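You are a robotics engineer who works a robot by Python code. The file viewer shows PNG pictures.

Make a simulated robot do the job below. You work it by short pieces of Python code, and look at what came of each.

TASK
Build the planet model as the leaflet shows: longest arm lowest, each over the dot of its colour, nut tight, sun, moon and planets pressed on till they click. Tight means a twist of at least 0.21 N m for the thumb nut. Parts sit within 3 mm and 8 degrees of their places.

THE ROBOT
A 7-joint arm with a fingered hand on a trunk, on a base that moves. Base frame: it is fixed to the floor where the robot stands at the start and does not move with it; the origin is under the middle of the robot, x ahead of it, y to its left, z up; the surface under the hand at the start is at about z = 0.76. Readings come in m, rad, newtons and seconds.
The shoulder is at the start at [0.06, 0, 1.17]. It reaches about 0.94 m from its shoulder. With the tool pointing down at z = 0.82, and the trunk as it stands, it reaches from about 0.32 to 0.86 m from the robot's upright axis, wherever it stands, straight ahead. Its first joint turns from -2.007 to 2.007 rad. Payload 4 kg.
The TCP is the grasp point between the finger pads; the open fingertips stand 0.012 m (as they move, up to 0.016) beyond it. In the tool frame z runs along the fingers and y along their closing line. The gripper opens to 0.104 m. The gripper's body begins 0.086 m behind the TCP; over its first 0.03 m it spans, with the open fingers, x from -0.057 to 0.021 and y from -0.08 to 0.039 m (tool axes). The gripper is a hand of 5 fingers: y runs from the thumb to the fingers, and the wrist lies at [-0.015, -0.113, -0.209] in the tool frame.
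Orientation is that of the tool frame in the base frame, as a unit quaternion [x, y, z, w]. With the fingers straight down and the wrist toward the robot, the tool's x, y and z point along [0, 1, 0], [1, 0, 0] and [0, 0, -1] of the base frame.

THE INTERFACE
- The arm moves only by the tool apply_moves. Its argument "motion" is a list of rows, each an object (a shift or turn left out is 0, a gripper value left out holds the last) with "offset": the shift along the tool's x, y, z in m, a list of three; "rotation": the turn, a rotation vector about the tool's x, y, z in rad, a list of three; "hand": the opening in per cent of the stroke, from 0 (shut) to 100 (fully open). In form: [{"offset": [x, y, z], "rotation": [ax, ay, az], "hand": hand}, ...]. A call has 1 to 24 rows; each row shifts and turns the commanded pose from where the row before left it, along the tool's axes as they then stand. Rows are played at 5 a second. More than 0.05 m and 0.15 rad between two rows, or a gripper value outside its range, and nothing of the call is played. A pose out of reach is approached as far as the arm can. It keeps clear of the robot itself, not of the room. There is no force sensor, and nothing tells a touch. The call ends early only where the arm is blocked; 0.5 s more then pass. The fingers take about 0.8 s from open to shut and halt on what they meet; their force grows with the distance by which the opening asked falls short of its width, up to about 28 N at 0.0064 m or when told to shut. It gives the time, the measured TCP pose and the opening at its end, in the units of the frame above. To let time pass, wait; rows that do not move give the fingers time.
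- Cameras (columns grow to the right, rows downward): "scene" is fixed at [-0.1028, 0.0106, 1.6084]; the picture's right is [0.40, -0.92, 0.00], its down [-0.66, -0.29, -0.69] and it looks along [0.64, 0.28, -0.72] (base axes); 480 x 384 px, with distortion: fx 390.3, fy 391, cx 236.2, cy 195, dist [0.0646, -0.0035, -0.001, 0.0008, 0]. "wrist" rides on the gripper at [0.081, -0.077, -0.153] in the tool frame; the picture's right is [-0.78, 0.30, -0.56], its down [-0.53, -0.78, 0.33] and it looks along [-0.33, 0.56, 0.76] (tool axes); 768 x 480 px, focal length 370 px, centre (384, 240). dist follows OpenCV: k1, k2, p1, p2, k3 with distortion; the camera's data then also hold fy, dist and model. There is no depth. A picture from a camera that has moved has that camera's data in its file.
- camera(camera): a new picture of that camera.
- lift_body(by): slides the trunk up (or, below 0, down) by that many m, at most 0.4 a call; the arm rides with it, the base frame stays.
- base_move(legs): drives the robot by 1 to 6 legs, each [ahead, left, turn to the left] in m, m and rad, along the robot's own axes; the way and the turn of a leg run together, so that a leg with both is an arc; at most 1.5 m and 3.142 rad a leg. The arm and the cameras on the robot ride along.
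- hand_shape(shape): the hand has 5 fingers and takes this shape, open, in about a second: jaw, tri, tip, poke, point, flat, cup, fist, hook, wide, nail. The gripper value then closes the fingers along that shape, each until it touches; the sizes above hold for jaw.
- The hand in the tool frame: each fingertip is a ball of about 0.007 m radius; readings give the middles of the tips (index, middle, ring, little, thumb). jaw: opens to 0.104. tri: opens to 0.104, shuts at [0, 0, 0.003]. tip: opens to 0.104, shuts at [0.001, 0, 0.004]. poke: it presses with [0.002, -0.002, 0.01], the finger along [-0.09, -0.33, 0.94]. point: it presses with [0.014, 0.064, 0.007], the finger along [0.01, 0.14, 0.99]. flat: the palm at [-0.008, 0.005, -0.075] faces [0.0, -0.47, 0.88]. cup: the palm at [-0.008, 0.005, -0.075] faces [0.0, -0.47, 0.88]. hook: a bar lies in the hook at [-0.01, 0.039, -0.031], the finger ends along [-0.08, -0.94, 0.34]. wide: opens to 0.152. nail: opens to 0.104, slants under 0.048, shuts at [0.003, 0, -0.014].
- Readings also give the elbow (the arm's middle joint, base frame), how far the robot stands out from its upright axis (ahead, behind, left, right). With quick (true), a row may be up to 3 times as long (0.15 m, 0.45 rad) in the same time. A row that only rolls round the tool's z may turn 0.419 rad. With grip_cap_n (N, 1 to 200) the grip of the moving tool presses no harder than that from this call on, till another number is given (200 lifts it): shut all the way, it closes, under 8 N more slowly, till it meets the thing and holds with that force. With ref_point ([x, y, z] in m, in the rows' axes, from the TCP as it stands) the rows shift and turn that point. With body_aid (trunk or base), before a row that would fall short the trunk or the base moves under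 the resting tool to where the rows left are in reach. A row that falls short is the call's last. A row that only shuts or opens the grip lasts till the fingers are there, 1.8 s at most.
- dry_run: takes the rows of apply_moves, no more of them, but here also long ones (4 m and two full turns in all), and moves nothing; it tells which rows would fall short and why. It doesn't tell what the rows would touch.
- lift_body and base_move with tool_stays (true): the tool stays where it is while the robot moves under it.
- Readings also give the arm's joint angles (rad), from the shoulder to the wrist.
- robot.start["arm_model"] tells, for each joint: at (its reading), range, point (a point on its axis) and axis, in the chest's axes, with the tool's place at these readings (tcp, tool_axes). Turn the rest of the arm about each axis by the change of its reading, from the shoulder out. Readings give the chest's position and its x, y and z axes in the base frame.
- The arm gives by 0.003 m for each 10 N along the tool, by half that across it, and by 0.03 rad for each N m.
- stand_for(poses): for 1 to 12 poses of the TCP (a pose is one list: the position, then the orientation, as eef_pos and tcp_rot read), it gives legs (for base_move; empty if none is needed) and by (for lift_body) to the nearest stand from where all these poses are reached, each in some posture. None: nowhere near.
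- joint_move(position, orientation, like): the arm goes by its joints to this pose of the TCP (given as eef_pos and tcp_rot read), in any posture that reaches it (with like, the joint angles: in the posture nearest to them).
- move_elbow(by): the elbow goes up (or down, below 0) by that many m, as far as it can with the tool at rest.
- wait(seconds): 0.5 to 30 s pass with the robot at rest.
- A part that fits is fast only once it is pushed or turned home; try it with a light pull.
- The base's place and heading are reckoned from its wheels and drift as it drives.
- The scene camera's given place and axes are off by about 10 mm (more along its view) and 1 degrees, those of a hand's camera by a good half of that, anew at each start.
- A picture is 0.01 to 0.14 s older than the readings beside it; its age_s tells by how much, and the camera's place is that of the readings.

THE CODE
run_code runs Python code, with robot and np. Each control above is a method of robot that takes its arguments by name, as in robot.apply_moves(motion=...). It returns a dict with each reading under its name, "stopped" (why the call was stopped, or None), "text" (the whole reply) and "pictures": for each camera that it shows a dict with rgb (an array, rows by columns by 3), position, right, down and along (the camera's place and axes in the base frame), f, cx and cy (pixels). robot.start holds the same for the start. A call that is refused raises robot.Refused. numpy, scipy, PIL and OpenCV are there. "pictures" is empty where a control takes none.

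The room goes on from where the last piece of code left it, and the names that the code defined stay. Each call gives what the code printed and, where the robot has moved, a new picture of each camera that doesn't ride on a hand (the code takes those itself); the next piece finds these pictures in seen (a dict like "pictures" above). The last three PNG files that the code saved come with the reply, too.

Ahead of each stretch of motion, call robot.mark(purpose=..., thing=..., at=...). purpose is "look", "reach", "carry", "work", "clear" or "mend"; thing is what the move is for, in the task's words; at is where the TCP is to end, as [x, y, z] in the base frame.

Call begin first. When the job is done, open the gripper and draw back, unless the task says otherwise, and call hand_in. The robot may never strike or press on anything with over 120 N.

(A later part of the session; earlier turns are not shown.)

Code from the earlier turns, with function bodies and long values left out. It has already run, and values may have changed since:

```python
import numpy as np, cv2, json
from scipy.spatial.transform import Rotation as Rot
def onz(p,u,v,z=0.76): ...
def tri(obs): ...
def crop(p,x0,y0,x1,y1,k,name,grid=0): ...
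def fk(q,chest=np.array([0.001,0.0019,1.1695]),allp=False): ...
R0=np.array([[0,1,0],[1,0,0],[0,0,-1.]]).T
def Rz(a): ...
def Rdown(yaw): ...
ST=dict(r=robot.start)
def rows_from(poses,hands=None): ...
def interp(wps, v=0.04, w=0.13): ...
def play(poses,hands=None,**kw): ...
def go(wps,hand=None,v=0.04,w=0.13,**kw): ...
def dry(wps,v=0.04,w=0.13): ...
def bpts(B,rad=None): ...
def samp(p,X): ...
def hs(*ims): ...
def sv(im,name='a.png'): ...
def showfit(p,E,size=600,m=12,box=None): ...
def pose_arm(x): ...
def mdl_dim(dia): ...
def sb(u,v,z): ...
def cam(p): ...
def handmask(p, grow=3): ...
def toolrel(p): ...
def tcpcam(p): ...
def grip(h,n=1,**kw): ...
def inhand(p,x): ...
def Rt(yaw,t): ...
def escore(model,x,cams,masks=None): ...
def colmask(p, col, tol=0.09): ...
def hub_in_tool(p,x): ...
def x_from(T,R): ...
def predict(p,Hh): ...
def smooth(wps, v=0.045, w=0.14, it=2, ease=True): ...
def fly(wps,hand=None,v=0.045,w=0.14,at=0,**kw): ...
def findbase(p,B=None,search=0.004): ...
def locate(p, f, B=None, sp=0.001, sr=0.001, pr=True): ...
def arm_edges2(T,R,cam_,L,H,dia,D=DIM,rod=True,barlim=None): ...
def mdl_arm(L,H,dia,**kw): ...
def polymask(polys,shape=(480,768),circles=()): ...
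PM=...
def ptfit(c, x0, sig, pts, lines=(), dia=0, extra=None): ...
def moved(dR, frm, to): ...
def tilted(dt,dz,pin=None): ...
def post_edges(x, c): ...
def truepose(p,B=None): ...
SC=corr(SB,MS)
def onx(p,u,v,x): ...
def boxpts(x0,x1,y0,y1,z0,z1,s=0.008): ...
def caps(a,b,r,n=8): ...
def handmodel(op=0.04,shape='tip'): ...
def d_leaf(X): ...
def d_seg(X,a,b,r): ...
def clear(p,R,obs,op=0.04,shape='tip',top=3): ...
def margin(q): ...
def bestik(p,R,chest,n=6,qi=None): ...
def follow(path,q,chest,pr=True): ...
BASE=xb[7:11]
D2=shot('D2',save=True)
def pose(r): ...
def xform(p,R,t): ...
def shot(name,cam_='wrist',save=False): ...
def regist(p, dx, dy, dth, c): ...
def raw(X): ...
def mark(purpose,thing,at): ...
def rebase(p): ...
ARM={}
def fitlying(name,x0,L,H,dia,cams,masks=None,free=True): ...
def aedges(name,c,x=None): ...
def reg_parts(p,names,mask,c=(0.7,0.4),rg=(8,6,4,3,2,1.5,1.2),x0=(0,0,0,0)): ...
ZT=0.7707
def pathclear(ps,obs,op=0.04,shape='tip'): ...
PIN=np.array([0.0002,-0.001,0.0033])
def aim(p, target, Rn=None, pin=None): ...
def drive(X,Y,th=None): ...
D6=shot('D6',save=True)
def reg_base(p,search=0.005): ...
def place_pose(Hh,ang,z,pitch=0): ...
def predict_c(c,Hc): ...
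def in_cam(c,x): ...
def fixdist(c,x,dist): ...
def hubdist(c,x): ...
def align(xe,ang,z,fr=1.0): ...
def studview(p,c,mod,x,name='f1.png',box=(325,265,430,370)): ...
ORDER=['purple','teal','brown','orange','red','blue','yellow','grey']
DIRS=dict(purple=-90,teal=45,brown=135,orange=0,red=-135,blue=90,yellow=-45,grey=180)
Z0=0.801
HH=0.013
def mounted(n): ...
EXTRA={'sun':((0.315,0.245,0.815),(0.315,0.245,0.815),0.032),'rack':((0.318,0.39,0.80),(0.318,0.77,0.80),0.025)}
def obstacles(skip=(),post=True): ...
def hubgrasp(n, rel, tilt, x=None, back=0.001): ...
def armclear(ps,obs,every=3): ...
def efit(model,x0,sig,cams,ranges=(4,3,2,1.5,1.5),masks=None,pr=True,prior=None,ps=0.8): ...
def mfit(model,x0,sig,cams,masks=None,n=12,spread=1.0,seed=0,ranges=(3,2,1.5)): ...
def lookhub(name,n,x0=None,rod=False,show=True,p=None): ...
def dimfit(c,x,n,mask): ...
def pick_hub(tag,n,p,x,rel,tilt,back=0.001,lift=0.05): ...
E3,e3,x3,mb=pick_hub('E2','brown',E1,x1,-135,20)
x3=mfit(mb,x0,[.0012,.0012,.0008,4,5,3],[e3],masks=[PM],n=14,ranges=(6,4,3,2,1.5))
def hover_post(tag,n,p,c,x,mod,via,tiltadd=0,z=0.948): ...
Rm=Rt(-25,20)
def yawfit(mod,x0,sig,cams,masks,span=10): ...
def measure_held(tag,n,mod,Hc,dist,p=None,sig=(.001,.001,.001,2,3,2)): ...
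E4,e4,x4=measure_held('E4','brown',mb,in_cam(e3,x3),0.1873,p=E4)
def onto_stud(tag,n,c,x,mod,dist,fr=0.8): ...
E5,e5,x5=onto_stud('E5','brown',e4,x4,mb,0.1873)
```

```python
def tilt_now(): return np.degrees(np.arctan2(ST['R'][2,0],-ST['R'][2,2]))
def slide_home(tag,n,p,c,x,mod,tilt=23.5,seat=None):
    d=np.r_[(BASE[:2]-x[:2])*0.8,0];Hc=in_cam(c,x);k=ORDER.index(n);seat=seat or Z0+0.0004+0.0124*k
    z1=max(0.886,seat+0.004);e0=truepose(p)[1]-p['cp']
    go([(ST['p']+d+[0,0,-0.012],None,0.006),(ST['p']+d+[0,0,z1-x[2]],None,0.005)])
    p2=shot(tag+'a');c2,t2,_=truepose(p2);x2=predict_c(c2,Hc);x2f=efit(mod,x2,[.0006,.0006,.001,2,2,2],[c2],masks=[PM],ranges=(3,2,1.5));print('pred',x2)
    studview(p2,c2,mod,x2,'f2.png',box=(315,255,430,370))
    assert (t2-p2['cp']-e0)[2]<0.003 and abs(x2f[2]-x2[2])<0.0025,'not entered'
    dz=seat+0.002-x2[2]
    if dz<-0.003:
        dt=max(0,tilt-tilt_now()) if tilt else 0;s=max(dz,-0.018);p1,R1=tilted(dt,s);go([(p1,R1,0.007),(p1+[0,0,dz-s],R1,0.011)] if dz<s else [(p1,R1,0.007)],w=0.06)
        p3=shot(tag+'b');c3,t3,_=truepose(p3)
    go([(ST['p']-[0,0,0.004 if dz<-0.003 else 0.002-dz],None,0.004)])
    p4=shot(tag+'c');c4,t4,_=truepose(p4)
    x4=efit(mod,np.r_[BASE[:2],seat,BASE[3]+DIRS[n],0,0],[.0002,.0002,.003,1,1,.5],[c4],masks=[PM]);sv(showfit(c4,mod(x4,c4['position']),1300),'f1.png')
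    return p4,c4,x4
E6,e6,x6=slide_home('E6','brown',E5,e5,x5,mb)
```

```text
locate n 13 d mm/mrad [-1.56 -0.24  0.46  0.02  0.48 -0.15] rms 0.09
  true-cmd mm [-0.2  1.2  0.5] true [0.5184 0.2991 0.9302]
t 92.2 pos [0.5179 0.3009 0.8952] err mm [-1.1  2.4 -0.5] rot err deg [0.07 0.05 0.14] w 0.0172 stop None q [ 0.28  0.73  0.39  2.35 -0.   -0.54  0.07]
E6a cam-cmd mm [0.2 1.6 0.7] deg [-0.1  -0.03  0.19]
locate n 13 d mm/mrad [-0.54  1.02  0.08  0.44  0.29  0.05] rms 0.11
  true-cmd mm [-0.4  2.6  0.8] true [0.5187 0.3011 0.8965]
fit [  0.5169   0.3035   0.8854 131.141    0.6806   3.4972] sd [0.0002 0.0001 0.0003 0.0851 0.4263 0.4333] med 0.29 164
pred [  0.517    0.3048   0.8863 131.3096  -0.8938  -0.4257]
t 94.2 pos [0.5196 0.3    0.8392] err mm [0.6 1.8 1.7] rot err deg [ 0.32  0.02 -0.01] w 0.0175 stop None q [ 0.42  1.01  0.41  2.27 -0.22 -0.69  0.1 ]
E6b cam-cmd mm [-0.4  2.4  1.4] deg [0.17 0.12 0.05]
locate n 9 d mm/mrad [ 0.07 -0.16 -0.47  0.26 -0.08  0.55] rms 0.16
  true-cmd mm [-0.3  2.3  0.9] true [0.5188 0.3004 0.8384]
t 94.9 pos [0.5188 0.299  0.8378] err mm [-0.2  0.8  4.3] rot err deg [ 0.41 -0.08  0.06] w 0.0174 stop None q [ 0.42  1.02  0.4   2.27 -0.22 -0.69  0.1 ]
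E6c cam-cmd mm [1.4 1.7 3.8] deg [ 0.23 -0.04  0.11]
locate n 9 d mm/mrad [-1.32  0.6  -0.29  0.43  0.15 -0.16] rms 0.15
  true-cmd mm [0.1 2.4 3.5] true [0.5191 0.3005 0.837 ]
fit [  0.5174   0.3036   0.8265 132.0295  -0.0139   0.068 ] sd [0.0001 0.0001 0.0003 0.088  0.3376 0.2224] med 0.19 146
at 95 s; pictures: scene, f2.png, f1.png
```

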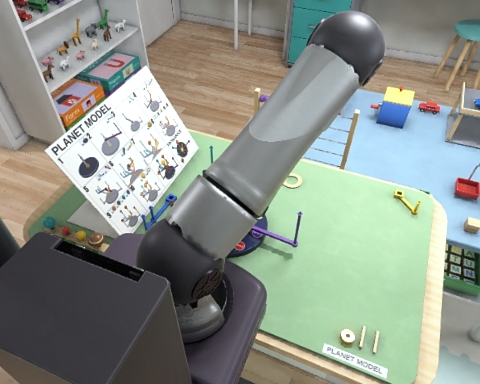

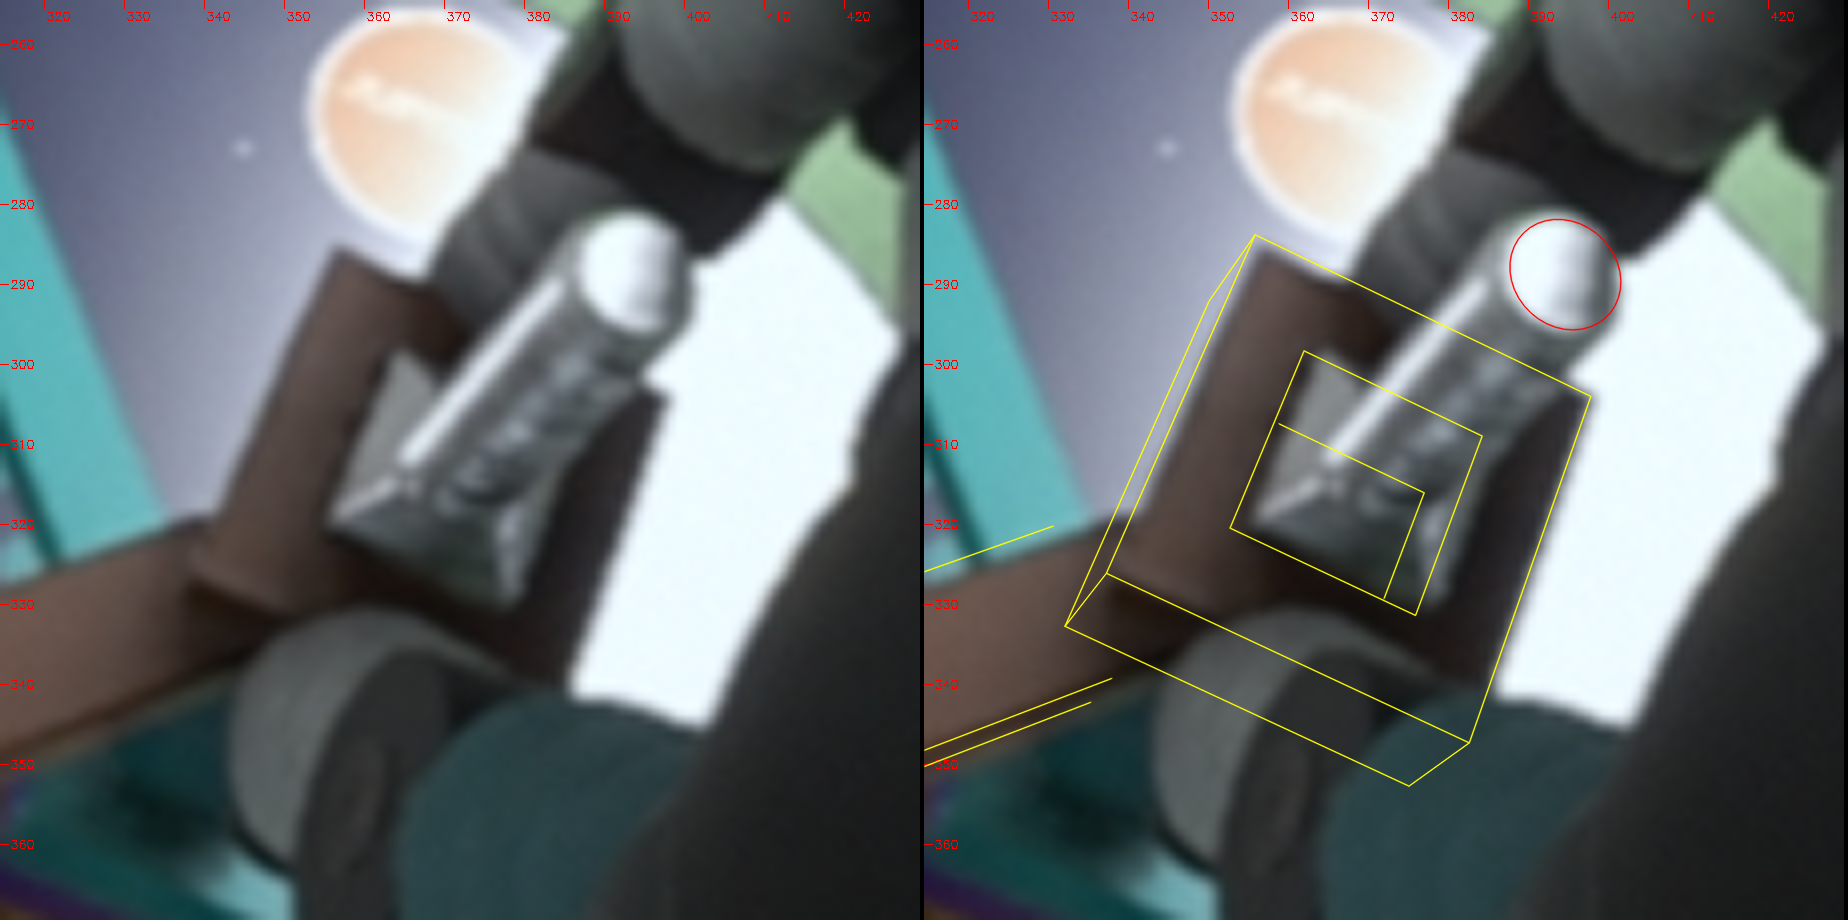

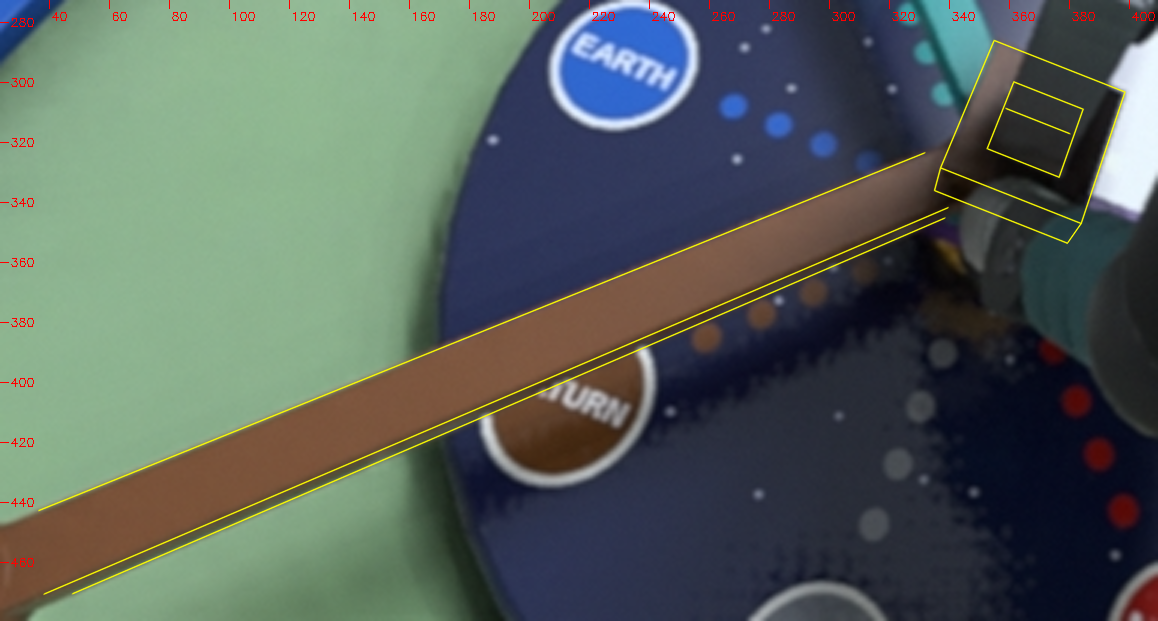

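```python
HH=0.0124;mounted('brown');mounted('teal')
ARM['orange']['x'][2]=ZT;ARM['orange']['H']=0.0794;ARM['orange']['L']=0.124
ARM['orange']['x'][:2]=[0.738,0.744]
tg,Rg=hubgrasp('orange',90,22);print(Rot.from_matrix(Rg@R0.T).as_euler('ZYX',degrees=True))
tg,Rg=hubgrasp('orange',90,22);pg=tg-Rg@PIN
print(robot.stand_for(poses=[raw(pg)+Rot.from_matrix(Rg).as_quat().tolist(),raw(pg+[-0.03,0.05,0.32])+Rot.from_matrix(Rg).as_quat().tolist()])['text'])
print(clear(pg,Rg,obstacles(skip=['orangebar']),top=6))
for X,Y in [(-0.03,0.72),(-0.03,0.66)]:
    for a_,q in bestik(pg,Rg,np.array([X,Y,1.17]),n=5)[:3]:
        P=fk(q,np.array([X,Y,1.17]),True)[2];XX=np.vstack([caps(P[1],P[3],0.065),caps(P[3],P[5],0.055,12)]);print(X,Y,round(a_,2),q.round(2),P[3],(d_leaf(XX[:,:3])-XX[:,3]).min())
```

```text
[-91.417   0.     22.   ]
legs: [[0.15, 0.225, 0.0]]
by: 0.0
[(16, 'curl', 'orangebar'), (18, 'thumb', 'orangebar'), (22, 'index', 'orangebar'), (24, 'body', 'orangerod0'), (33, 'wrist', 'orangerod0'), (38, 'curl', 'orangerod0')]
-0.03 0.72 0.61 [-0.37  1.59 -0.44  0.64 -0.38  0.9   2.34] [0.3554 0.8436 1.164 ] 0.11728383321728106
-0.03 0.72 0.61 [ 0.01  1.65  0.76  0.64  1.44 -1.23 -0.58] [0.3775 0.7163 1.1431] 0.040773917969311436
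-0.03 0.72 0.61 [-0.07  1.6   0.49  0.64  1.7  -1.14 -0.58] [0.3777 0.7413 1.1611] 0.0625573030970421
-0.03 0.66 0.45 [-0.13  1.71  0.82  0.49  1.43 -1.29 -0.61] [0.3725 0.7027 1.1224] 0.022532038560565883
-0.03 0.66 0.45 [-0.39  1.64 -0.33  0.49 -0.48  1.05  2.4 ] [0.351  0.7926 1.1459] 0.08861135625568123
-0.03 0.66 0.45 [-0.18  1.67  0.58  0.49  1.68 -1.23 -0.61] [0.3716 0.7193 1.1361] 0.03944491199748743
at 95 s; pictures: scene
```

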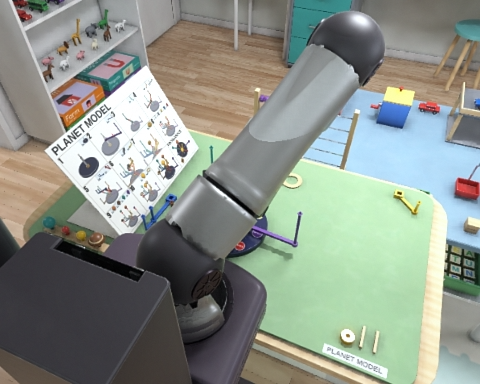

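```python
print('leg',onz(SC,106,348,0),onz(SC,114,351,0),onz(SC,119.5,343,0))
mark('clear','brown arm',ST['p']+[0,0,0.14]);grip(38)
wp=[(ST['p']+[0,0,0.145],None),((0.70,0.25,1.07),Rt(-45,22)),((0.83,0.20,1.10),Rg)]
ps=smooth(wp);print(pathclear(ps[2:],obstacles()),armclear(ps,obstacles()));dry(wp)
mark('reach','orange arm',pg)
r=fly(wp);print(r['elbow'],r['stands out'],r['robot x, y, heading'])
```

```text
leg [0.3128 0.7727 0.    ] [0.315  0.7355 0.    ] [0.3506 0.7343 0.    ]
t 96.4 pos [0.5204 0.2986 0.8337] err mm [1.4 0.4 0.2] rot err deg [ 0.23 -0.06 -0.02] w 0.0408 stop None q [ 0.41  1.03  0.4   2.26 -0.23 -0.7   0.09]
[(10, 'thumb', 'post', 0), (35, 'thumb', 'post', 1)] ([(118, 'purplerod0', 0), (127, 'post', 0)], 'joint margin', np.float64(0.3), array([-0.63,  1.12, -1.11,  0.99,  0.3 ,  1.08,  1.71]))
every row is in reach
fingertips at the last pose, as now bent (base frame): [[0.833, 0.178, 1.097], [0.806, 0.209, 1.142], [0.787, 0.212, 1.145], [0.775, 0.214, 1.144], [0.834, 0.232, 1.098]]
t 100.5 pos [0.8309 0.2017 1.1008] err mm [0.9 1.7 0.8] rot err deg [ 0.19 -0.04 -0.19] w 0.0412 stop None q [-0.68  1.25 -1.39  0.99  0.61  1.14  1.57]
[0.4056, 0.419, 1.2805] [0.758, 0.276, 0.289, 0.276] [0.0889, 0.2063, 0.002]
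at 101 s; pictures: scene
```

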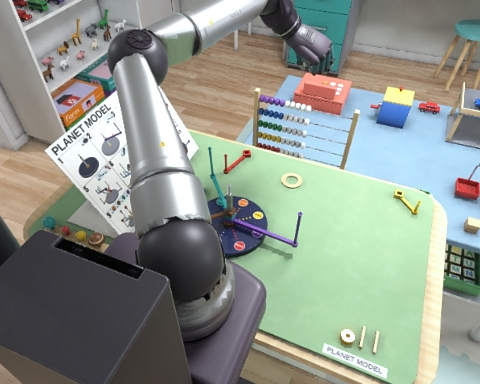

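```python
def drive(*pts):
    x,y,h=ST['r']['robot x, y, heading'];cur=np.array([x,y,0]);legs=[]
    for X,Y in pts:
        t=np.array(raw([X,Y,0]));d=Rz(-np.degrees(h))@(t-cur);legs.append([float(d[0]),float(d[1]),0.]);cur=t
    r=robot.base_move(legs=legs);ST['r']=r
    print(r['stopped'],r['robot x, y, heading'],r['eef_pos'],r['time']);return r
drive((-0.01,0.44),(-0.03,0.79))
F1=shot('F1',save=True);rebase(F1);print(ST['p'])
```

```text
None [-0.0265, 0.806, -0.001] [0.7182, 0.8021, 1.0984] 104.7
F1 cam-cmd mm [-113.8  598.5   -1.2] deg [ 0.21 -0.02 -0.05]
[0.7162 0.7985 1.0978]
at 105 s; pictures: scene, F1.png
```

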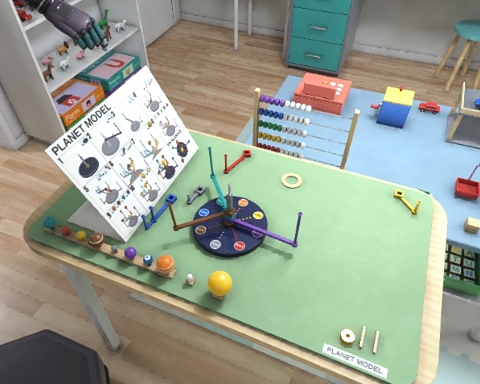

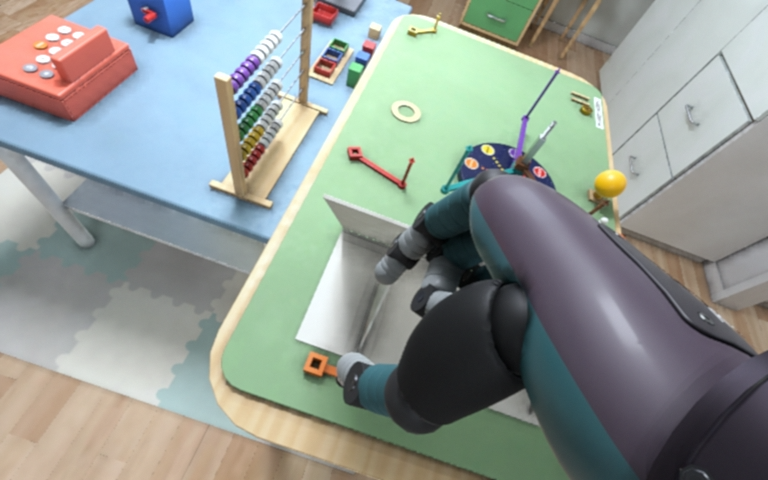

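```python
cF=cam(F1)
e1=ARM['red']['x'][:3]+[0,0,.012]-onz(cF,354,152,ZT+.012);print(e1)
xg_,mm=reg_parts(F1,['red','yellow'],None,c=(0.75,0.5),x0=(e1[0],e1[1],0,0),rg=(2,1.5,1.2))
print('leaf top',tri([(cF,323,195),(cam(D2),585,202),(cam(D6),707,197)]))
print('orange',onz(cF,316,364,ZT+.012),'foot',onz(cF,296,340,ZT+.003),onz(cF,490,408,ZT+.003),'strut',onz(cF,361,348,ZT+.003))
sv(hs(crop(F1,280,180,440,400,5,None,20),crop(F1,470,370,560,440,6,None,20)),'f1.png')
```

```text
[ 0.0003 -0.0129 -0.0006]
fit [ 0.0012 -0.0049 -0.2471  0.0044] sd [0.0002 0.0005 0.0379 0.0005] med 0.17 155
leaf top (array([0.7804, 0.6894, 1.0331]), [array([-1.1, -1.6]), array([1.7, 0.4]), array([-2.6, -1. ])])
orange [0.7406 0.7568 0.7827] foot [0.7766 0.7345 0.7737] [0.501  0.7334 0.7737] strut [0.6916 0.7156 0.7737]
at 105 s; pictures: f1.png
```

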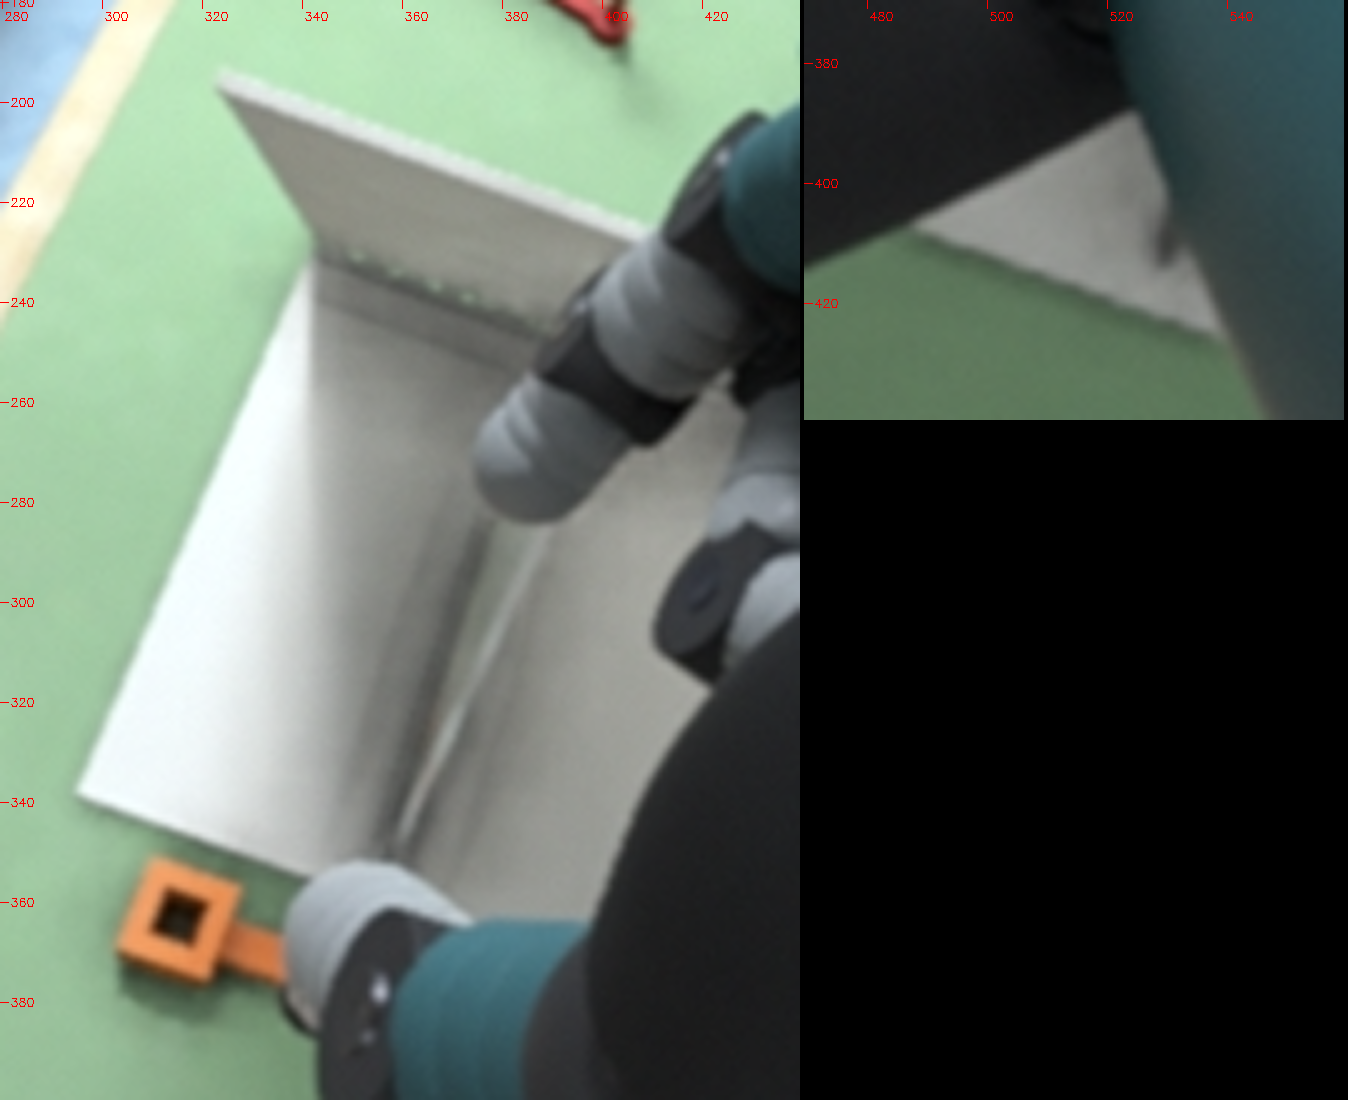

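```python
regist(F1,0.0005,-0.0122,0,(0.75,0.6));cF=cam(F1)
s0=onz(cF,359,348,ZT+.003);s1=onx(cF,388,287,s0[0]);print(s0,s1,onx(cF,374,315,s0[0]))
dv=(s1-s0)/np.linalg.norm(s1-s0);EXTRA['strut']=(s0,s0+dv*0.2,0.003);print(s0+dv*0.2)
ho=onz(cF,315.7,362.5,ZT+.012);ARM['orange']['x'][:2]=ho[:2];print(ho)
for t in (12,22):
    tg,Rg=hubgrasp('orange',90,t);pg=tg-Rg@PIN
    print(t,clear(pg,Rg,{k:v for k,v in obstacles().items() if k in('strut','leaf','orangerod0')},0.034,top=4))
wp=[(pg+[0,0.035,0.2],Rg),(pg+[0,0.012,0.08],Rg),(pg+[0,0.003,0.028],Rg)]
ps=smooth(wp);print(pathclear(ps,obstacles(skip=['orangebar']),0.034),armclear(ps+[(pg,Rg)],obstacles()));dry(wp+[(pg,Rg)])
```

```text
[0.6947 0.7043 0.7737] [0.6947 0.6694 0.9037] [0.6947 0.6803 0.8412]
[0.6947 0.6524 0.9668]
[0.7421 0.743  0.7827]
12 [(5, 'curl', 'strut'), (17, 'body', 'strut'), (32, 'index', 'strut'), (42, 'body', 'orangerod0')]
22 [(4, 'curl', 'strut'), (16, 'body', 'strut'), (24, 'body', 'orangerod0'), (24, 'index', 'strut')]
[(13, 'curl', 'strut', 7), (20, 'curl', 'strut', 6)] ([(104, 'orangerod0', 8), (129, 'leaf', 6)], 'joint margin', np.float64(0.7), array([-0.48,  1.79, -1.26,  0.73,  0.73,  0.83,  1.87]))
every row is in reach
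fingertips at the last pose, as now bent (base frame): [[0.742, 0.73, 0.779], [0.715, 0.761, 0.823], [0.697, 0.765, 0.825], [0.683, 0.766, 0.826], [0.743, 0.784, 0.78]]
at 105 s; pictures: scene
```

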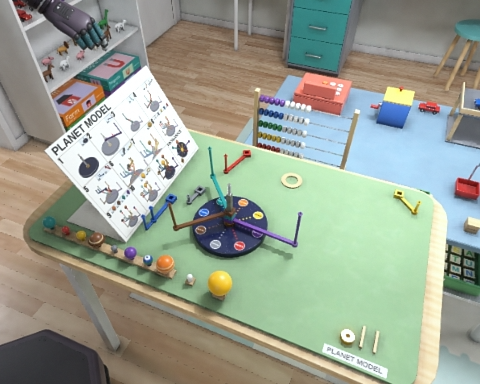

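```python
def hubgrasp(n,rel,tilt,x=None,back=0.001,roll=0,zp=0.008,side=0):
    x=ARM[n]['x'] if x is None else x;Rd=Rdown(x[3]+rel);R=Rot.from_rotvec(Rd[:,0]*np.radians(roll)).as_matrix()@Rt(x[3]+rel,tilt)
    return x[:3]+[0,0,zp]-back*Rd[:,0]+side*Rd[:,1],R
kw=dict(back=0.0005,roll=-4,zp=0.0084,side=-0.0025)
tg,Rg=hubgrasp('orange',90,21,**kw);pg=tg-Rg@PIN;print(Rg[:,1],Rg[:,2])
print(clear(pg,Rg,{k:v for k,v in obstacles().items() if k in('strut','leaf','orangerod0')},0.034,top=3))
wp=[(pg+[0,0.04,0.2],Rg),(pg+[0,0.02,0.09],Rg),(pg+[0,0.006,0.026],Rg)]
assert Rg[2,1]>0
r=fly(wp,hand=35,v=0.04)
F2,f2,x2,mo=lookhub('F2','orange');sv(crop(F2,280,150,520,400,5,None,20),'f2.png')
```

```text
[-0.0247 -0.9973  0.0698] [ 0.3566 -0.074  -0.9313]
[(8, 'curl', 'strut'), (24, 'body', 'strut'), (27, 'body', 'orangerod0')]
t 107.6 pos [0.7399 0.7484 0.8109] err mm [-0.4 -2.3  2.7] rot err deg [-0.27 -0.05 -0.09] w 0.0331 stop None q [-0.51  1.76 -1.29  0.74  0.65  0.9   1.9 ]
F2 cam-cmd mm [ 0.3 -1.5  2.2] deg [-0.02 -0.09 -0.1 ]
scores [95, 95, 95, 95, 95]
fit [  0.7421   0.744    0.7707 179.8428  -0.0045   0.    ] sd [0.     0.0002 0.0003 0.1106 0.025  0.025 ] med 0.15 122
pinch-hub mm [-0.1  6.  36.5]
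at 108 s; pictures: scene, f1.png, f2.png
```

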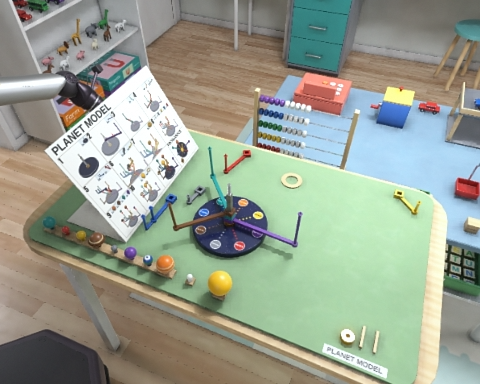

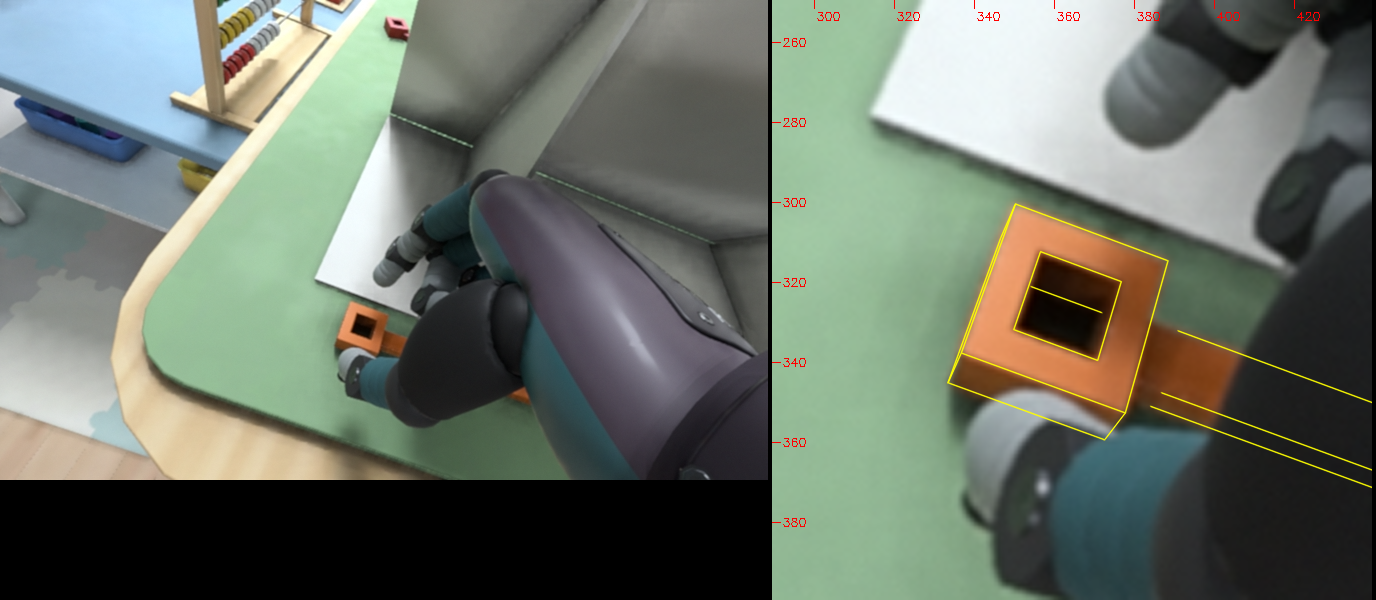

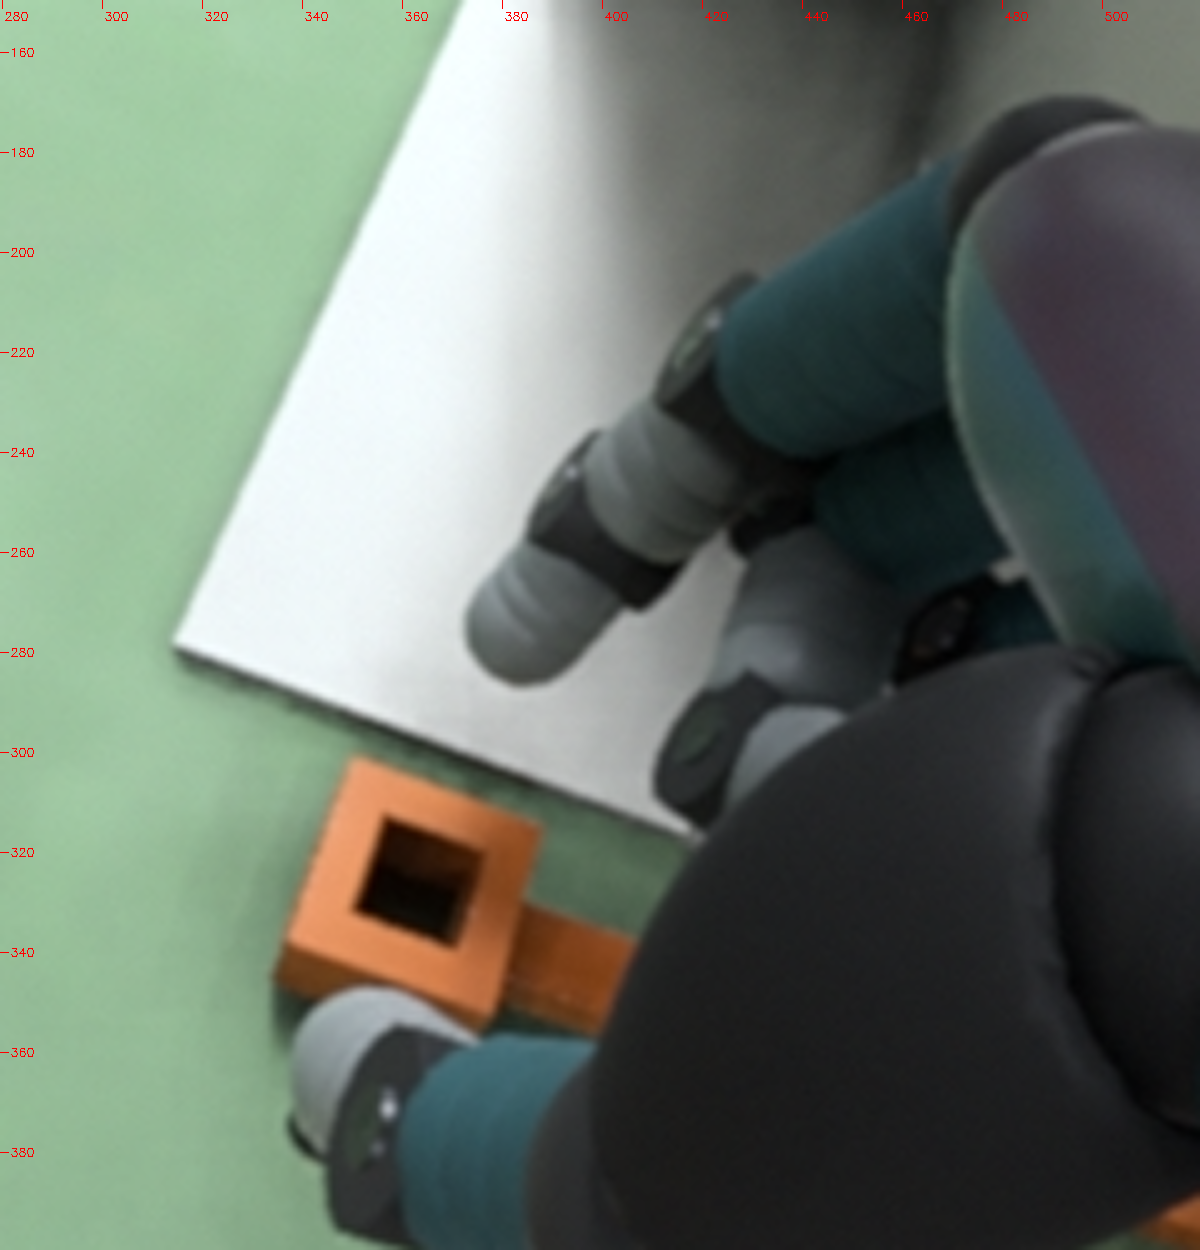

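```python
b_=onz(f2,470,147,ZT+.003);print(b_,onx(f2,530,172,b_[0]),onx(f2,630,15,b_[0]),'foot',onz(f2,314.5,278,ZT+.003))
def pick_hub(tag,n,p,x,rel,tilt,lift=(0,0,0.05),go_on=True,**kw):
    tg,Rg=hubgrasp(n,rel,tilt,x,**kw);pg=aim(p,tg,Rg)
    go([(pg+[0,0,0.008],Rg,0.015),(pg,Rg,0.008)])
    p2,c2,x2,mod=lookhub(tag+'a',n,x,show=False);tp,tR=tcpcam(p2);e=hubgrasp(n,rel,tilt,x2,**kw)[0]-(tp+tR@PIN);print('left to go',(e*1e3).round(1),ST['r']['fingertips'])
    assert np.abs(e).max()<0.004
    if np.abs(e).max()>0.0013: play([(ST['p']+e*0.8,ST['R'])]*2,[None,0])
    else: grip(0)
    print(ST['r']['fingertips'])
    mark('carry',n+' arm',np.r_[BASE[:2],Z0+HH*ORDER.index(n)+0.011])
    fly([(ST['p']+[0,0,0.012],None),(ST['p']+lift,None)],v=0.02)
    p3=shot(tag+'b');c3=cam(p3);k2=dict(kw);k2['side']=0;x0=predict(p3,(Rg.T@(x2[:3]-hubgrasp(n,rel,tilt,x2,**k2)[0])+PIN,hub_in_tool(p2,x2)[1]))
    x3=yawfit(mod,x0,[.0012,.0012,.0008,2,3,3],[c3],[PM]);print('in hand',inhand(p3,x3),'dist',hubdist(c3,x3),ST['r']['fingertips'])
    sv(hs(showfit(c3,mod(x3,c3['position']),1200),showfit(c3,mod(x3,c3['position']),600,box=(325,270,415,360))),'f1.png')
    return p3,c3,x3,mod
kw['zp']=0.0088
F3,f3,x3,mo=pick_hub('F3','orange',F2,x2,90,21,lift=(0,0.02,0.06),**kw)
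```

```text
[0.6969 0.5351 0.7737] [0.6969 0.6833 0.8743] [0.6969 0.6636 0.9391] foot [0.7791 0.7214 0.7737]
t 108.8 pos [0.7399 0.7459 0.7837] err mm [-0.  -1.3  3.2] rot err deg [-0.12 -0.24 -0.26] w 0.0337 stop None q [-0.49  1.81 -1.3   0.7   0.67  0.87  1.91]
F3a cam-cmd mm [ 0.6 -1.2  2.8] deg [-0.02 -0.07 -0.16]
scores [121, 121, 121, 120, 120]
fit [  0.7419   0.7437   0.771  179.9532  -0.0099   0.0017] sd [0.     0.0001 0.0003 0.1747 0.0249 0.0249] med 0.15 148
pinch-hub mm [-0.   3.1  9.1]
left to go [-0.5 -0.6 -0.3] [[0.0004, 0.0247, 0.0043], [-0.0088, -0.0042, -0.0469], [-0.0243, -0.0077, -0.0548], [-0.0353, -0.008, -0.0622], [0.0013, -0.0249, 0.0035]]
t 113.9 pos [0.7402 0.7459 0.7822] err mm [ 0.3 -1.3  1.7] rot err deg [-0.23 -0.13 -0.29] w 0.0176 stop None q [-0.48  1.81 -1.3   0.7   0.67  0.87  1.92]
[[-0.0001, 0.0147, 0.0037], [-0.009, -0.0032, -0.053], [-0.0254, -0.007, -0.0618], [-0.0356, -0.0073, -0.0671], [0.0005, -0.0169, 0.0033]]
t 115.6 pos [0.74   0.7652 0.842 ] err mm [ 0.1 -2.   1.5] rot err deg [-0.35 -0.13 -0.31] w 0.0193 stop None q [-0.56  1.7  -1.28  0.8   0.65  0.9   1.84]
F3b cam-cmd mm [ 1.5 -2.2  1.7] deg [-0.16  0.   -0.22]
scores [58, 58, 58, 58, 58]
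fit [  0.7424   0.7656   0.8308 179.9031   0.4954   2.3262] sd [0.0001 0.0002 0.0003 0.2604 0.5215 0.3719] med 0.31 96
in hand (array([-0.0031, -0.0015,  0.0109]), array([-2.327 , -0.4914, -0.0101])) dist 0.18894816857159671 [[-0.0001, 0.0147, 0.0037], [-0.0086, -0.002, -0.0593], [-0.0251, -0.0051, -0.0652], [-0.0362, -0.0048, -0.0711], [-0.0001, -0.0173, 0.0029]]
at 116 s; pictures: scene, f1.png
```

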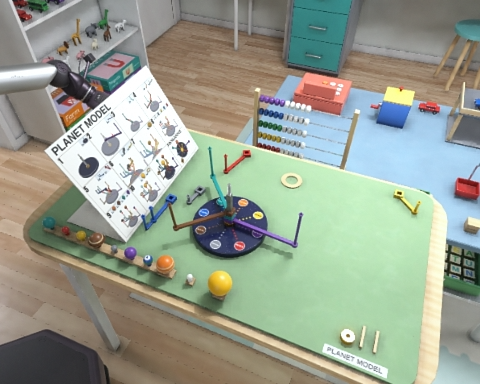

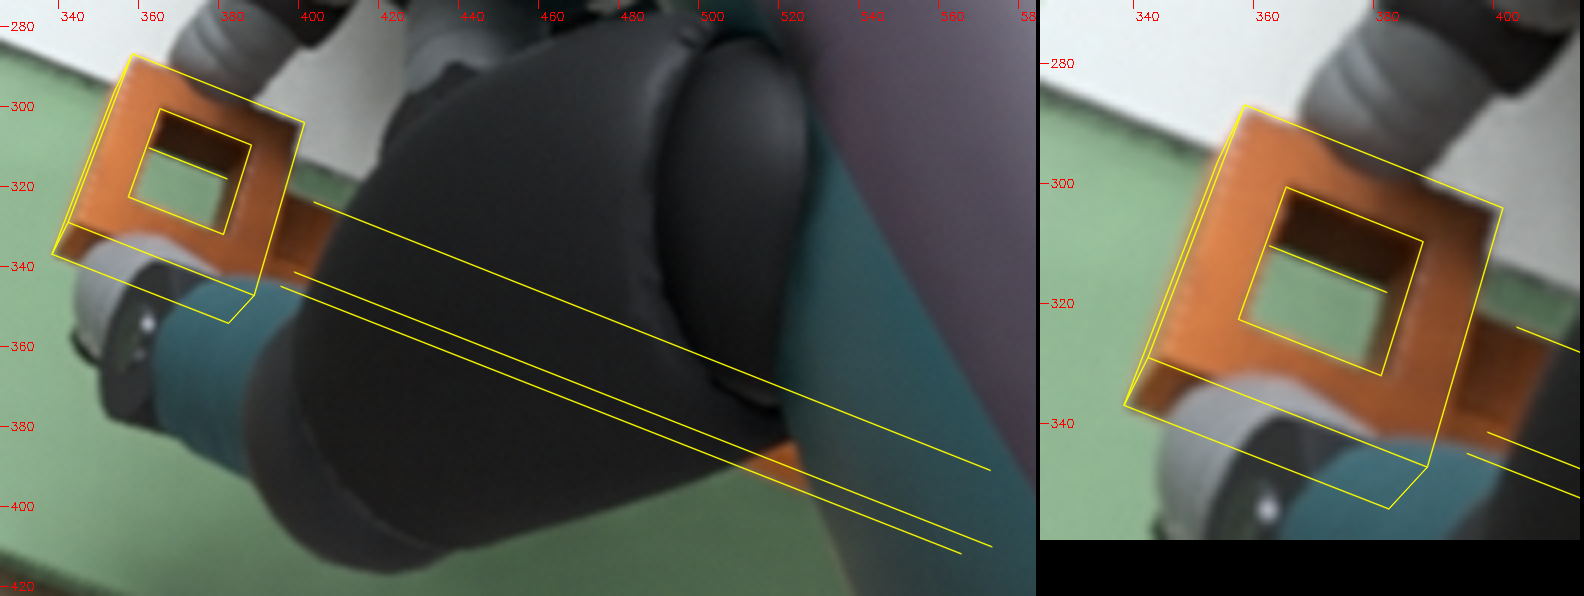

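```python
wp=[((0.735,0.80,0.95),None),((0.715,0.80,1.11),None)]
ps=smooth(wp);print(pathclear(ps,obstacles(skip=['orange']),0.02));dry(wp)
fly(wp)
drive((-0.015,0.44),(0.085,0.2))
F4=shot('F4',save=True);rebase(F4);print(ST['p']);print(len(findbase(F4,search=0.006)))
```

```text
[(56, 'curl', 'strut', 0), (75, 'body', 'leaf', 1)]
every row is in reach
fingertips at the last pose, as now bent (base frame): [[0.717, 0.8, 1.109], [0.687, 0.821, 1.164], [0.669, 0.824, 1.164], [0.656, 0.824, 1.164], [0.717, 0.833, 1.108]]
t 117.8 pos [0.7165 0.7997 1.112 ] err mm [ 1.5 -0.3  2. ] rot err deg [-0.35 -0.13 -0.31] w 0.0193 stop None q [-0.7   1.26 -1.42  0.95  0.56  1.17  1.58]
None [0.0863, 0.2024, 0.001] [0.8296, 0.2111, 1.1111] 121.9
F4 cam-cmd mm [ 114.6 -605.3    2.8] deg [-0.14  0.12 -0.35]
[0.8296 0.1947 1.1118]
0
at 122 s; pictures: scene, F4.png
```

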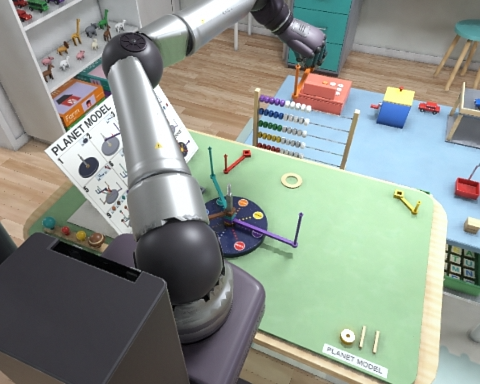

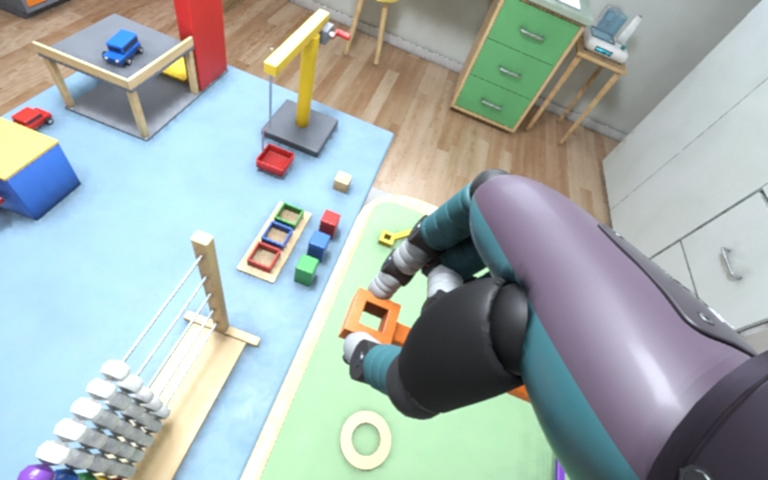

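```python
wp=[((0.70,0.21,1.07),Rt(-35,21)),((0.58,0.25,1.02),Rt(25,21))]
ps=smooth(wp);print(armclear(ps,obstacles()));dry(wp);fly(wp)
F5=shot('F5',save=True)
def reg_coarse(p,B=None):
    best=(0,None)
    c=cam(p)
    for dx in np.arange(-0.016,0.0161,0.004):
        for dy in np.arange(-0.016,0.0161,0.004):
            P3=bpts(BASE+np.array([dx,dy,0,0]));I=samp(c,P3);Io=samp(c,P3+[0.0035,0.0035,0])
            k=np.arange(40)%5<4;s=np.nansum(np.clip(np.linalg.norm(I-Io,axis=1),0,80)[k]*(np.linalg.norm(Io-[50,55,100],axis=1)<45)[k])
            if s>best[0]: best=(s,dx,dy)
    print('coarse',best);regist(p,-best[1],-best[2],0,BASE[:2])
reg_coarse(F5);reg_base(F5,0.003);f5=cam(F5);Sx=shot('S','scene')
x5=yawfit(mo,predict_c(f5,in_cam(f3,x3)),[.001,.001,.001,2,3,3],[f5],[PM],span=6);print(inhand(F5,x5),hubdist(f5,x5))
sv(hs(showfit(f5,mo(x5,f5['position']),1100),showfit(Sx,aedges('orange',Sx['position'],x5),700,m=20)),'f1.png')
```

```text
([(227, 'purplerod0', 15), (227, 'purplerod0', 15)], 'joint margin', np.float64(0.65), array([ 0.97,  0.72,  1.  ,  2.  ,  0.16,  0.33, -0.68]))
every row is in reach
fingertips at the last pose, as now bent (base frame): [[0.594, 0.274, 1.015], [0.591, 0.24, 1.071], [0.596, 0.222, 1.071], [0.601, 0.21, 1.072], [0.564, 0.261, 1.017]]
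t 126.4 pos [0.5805 0.2503 1.0195] err mm [ 0.5  0.3 -0.5] rot err deg [ 0.11  0.   -0.27] w 0.0196 stop None q [ 0.75  0.57  0.7   2.    0.76  0.41 -1.18]
F5 cam-cmd mm [ 0.3  0.  -1.2] deg [ 0.01 -0.03 -0.2 ]
coarse (np.float32(1193.5087), np.float64(0.0), np.float64(-0.016))
reg n 20 [-0.0017  0.001   0.0125  0.0002] rms 0.11330615555265712
scores [62, 61, 60, 60, 59]
fit [  0.576    0.2683   1.0067 -64.1486   8.0891   0.7043] sd [0.0002 0.0001 0.0004 0.1418 0.3339 0.3893] med 0.25 118
(array([-0.0023, -0.0018,  0.012 ]), array([ 7.5861,  2.8944, -0.0497])) 0.18944139611247104
at 126 s; pictures: scene, F5.png, f1.png
```

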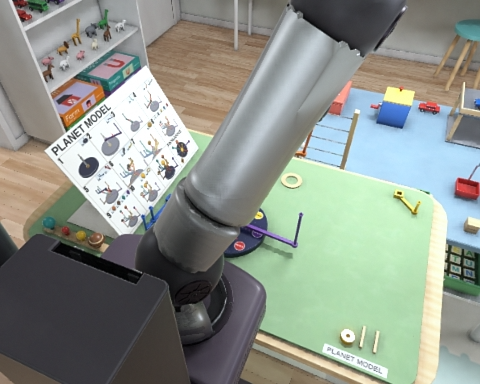

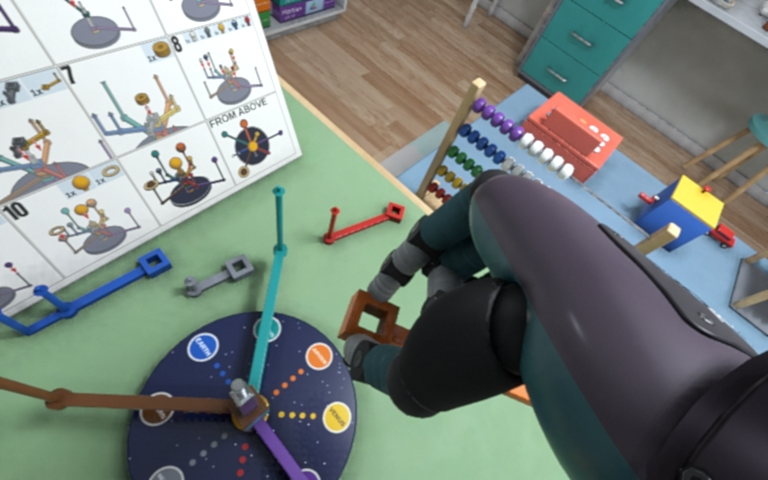

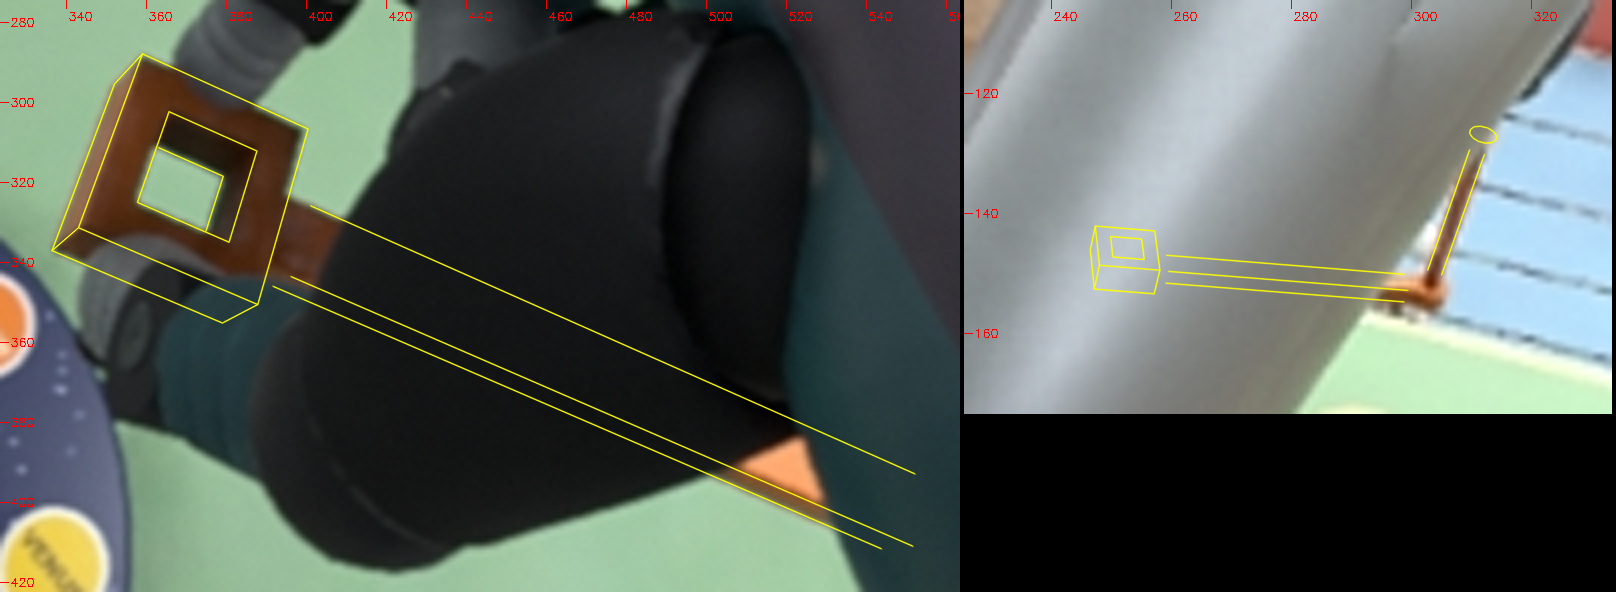

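```python
F6,f6,x6=hover_post('F6','orange',F5,f5,x5,mo,[])
```

```text
place yaw/tilt [-85.0943  12.8991   0.5429] up in tool [ 0.2232 -0.0092 -0.9747]
10 [(16, 'thumb', 'post', 9), (29, 'index', 'post', 8)] ([(195, 'purplerod0', 9), (195, 'purplerod0', 9)], 'joint margin', np.float64(0.67), array([ 0.55,  0.81,  0.67,  1.83,  0.25,  0.81, -1.61]))
t 129.0 pos [0.5168 0.3047 0.958 ] err mm [-1.1  0.3 -1.7] rot err deg [ 0.1   0.06 -0.01] w 0.0193 stop None q [ 0.56  0.8   0.68  1.84  0.26  0.8  -1.62]
F6 cam-cmd mm [-2.2  1.7 -2.4] deg [-0.06 -0.05  0.04]
locate n 23 d mm/mrad [-0.11 -0.93  0.44 -0.12 -0.22 -0.53] rms 0.14
  true-cmd mm [-2.2  0.7 -1.9] true [0.5157 0.3052 0.9578]
scores [66, 66, 66, 66, 62]
fit [ 0.5142  0.3034  0.9455 -3.589   3.4557 -0.5657] sd [0.0001 0.0002 0.0004 0.1427 0.3706 0.4808] med 0.19 114
dist 0.1895538984101694 0.18944139611247104
hub [ 0.5142  0.3034  0.9456 -3.589   3.4557 -0.5657] off mm [-3.1 -0.2] yaw off 0.16707897589836307
at 129 s; pictures: scene, f1.png
```

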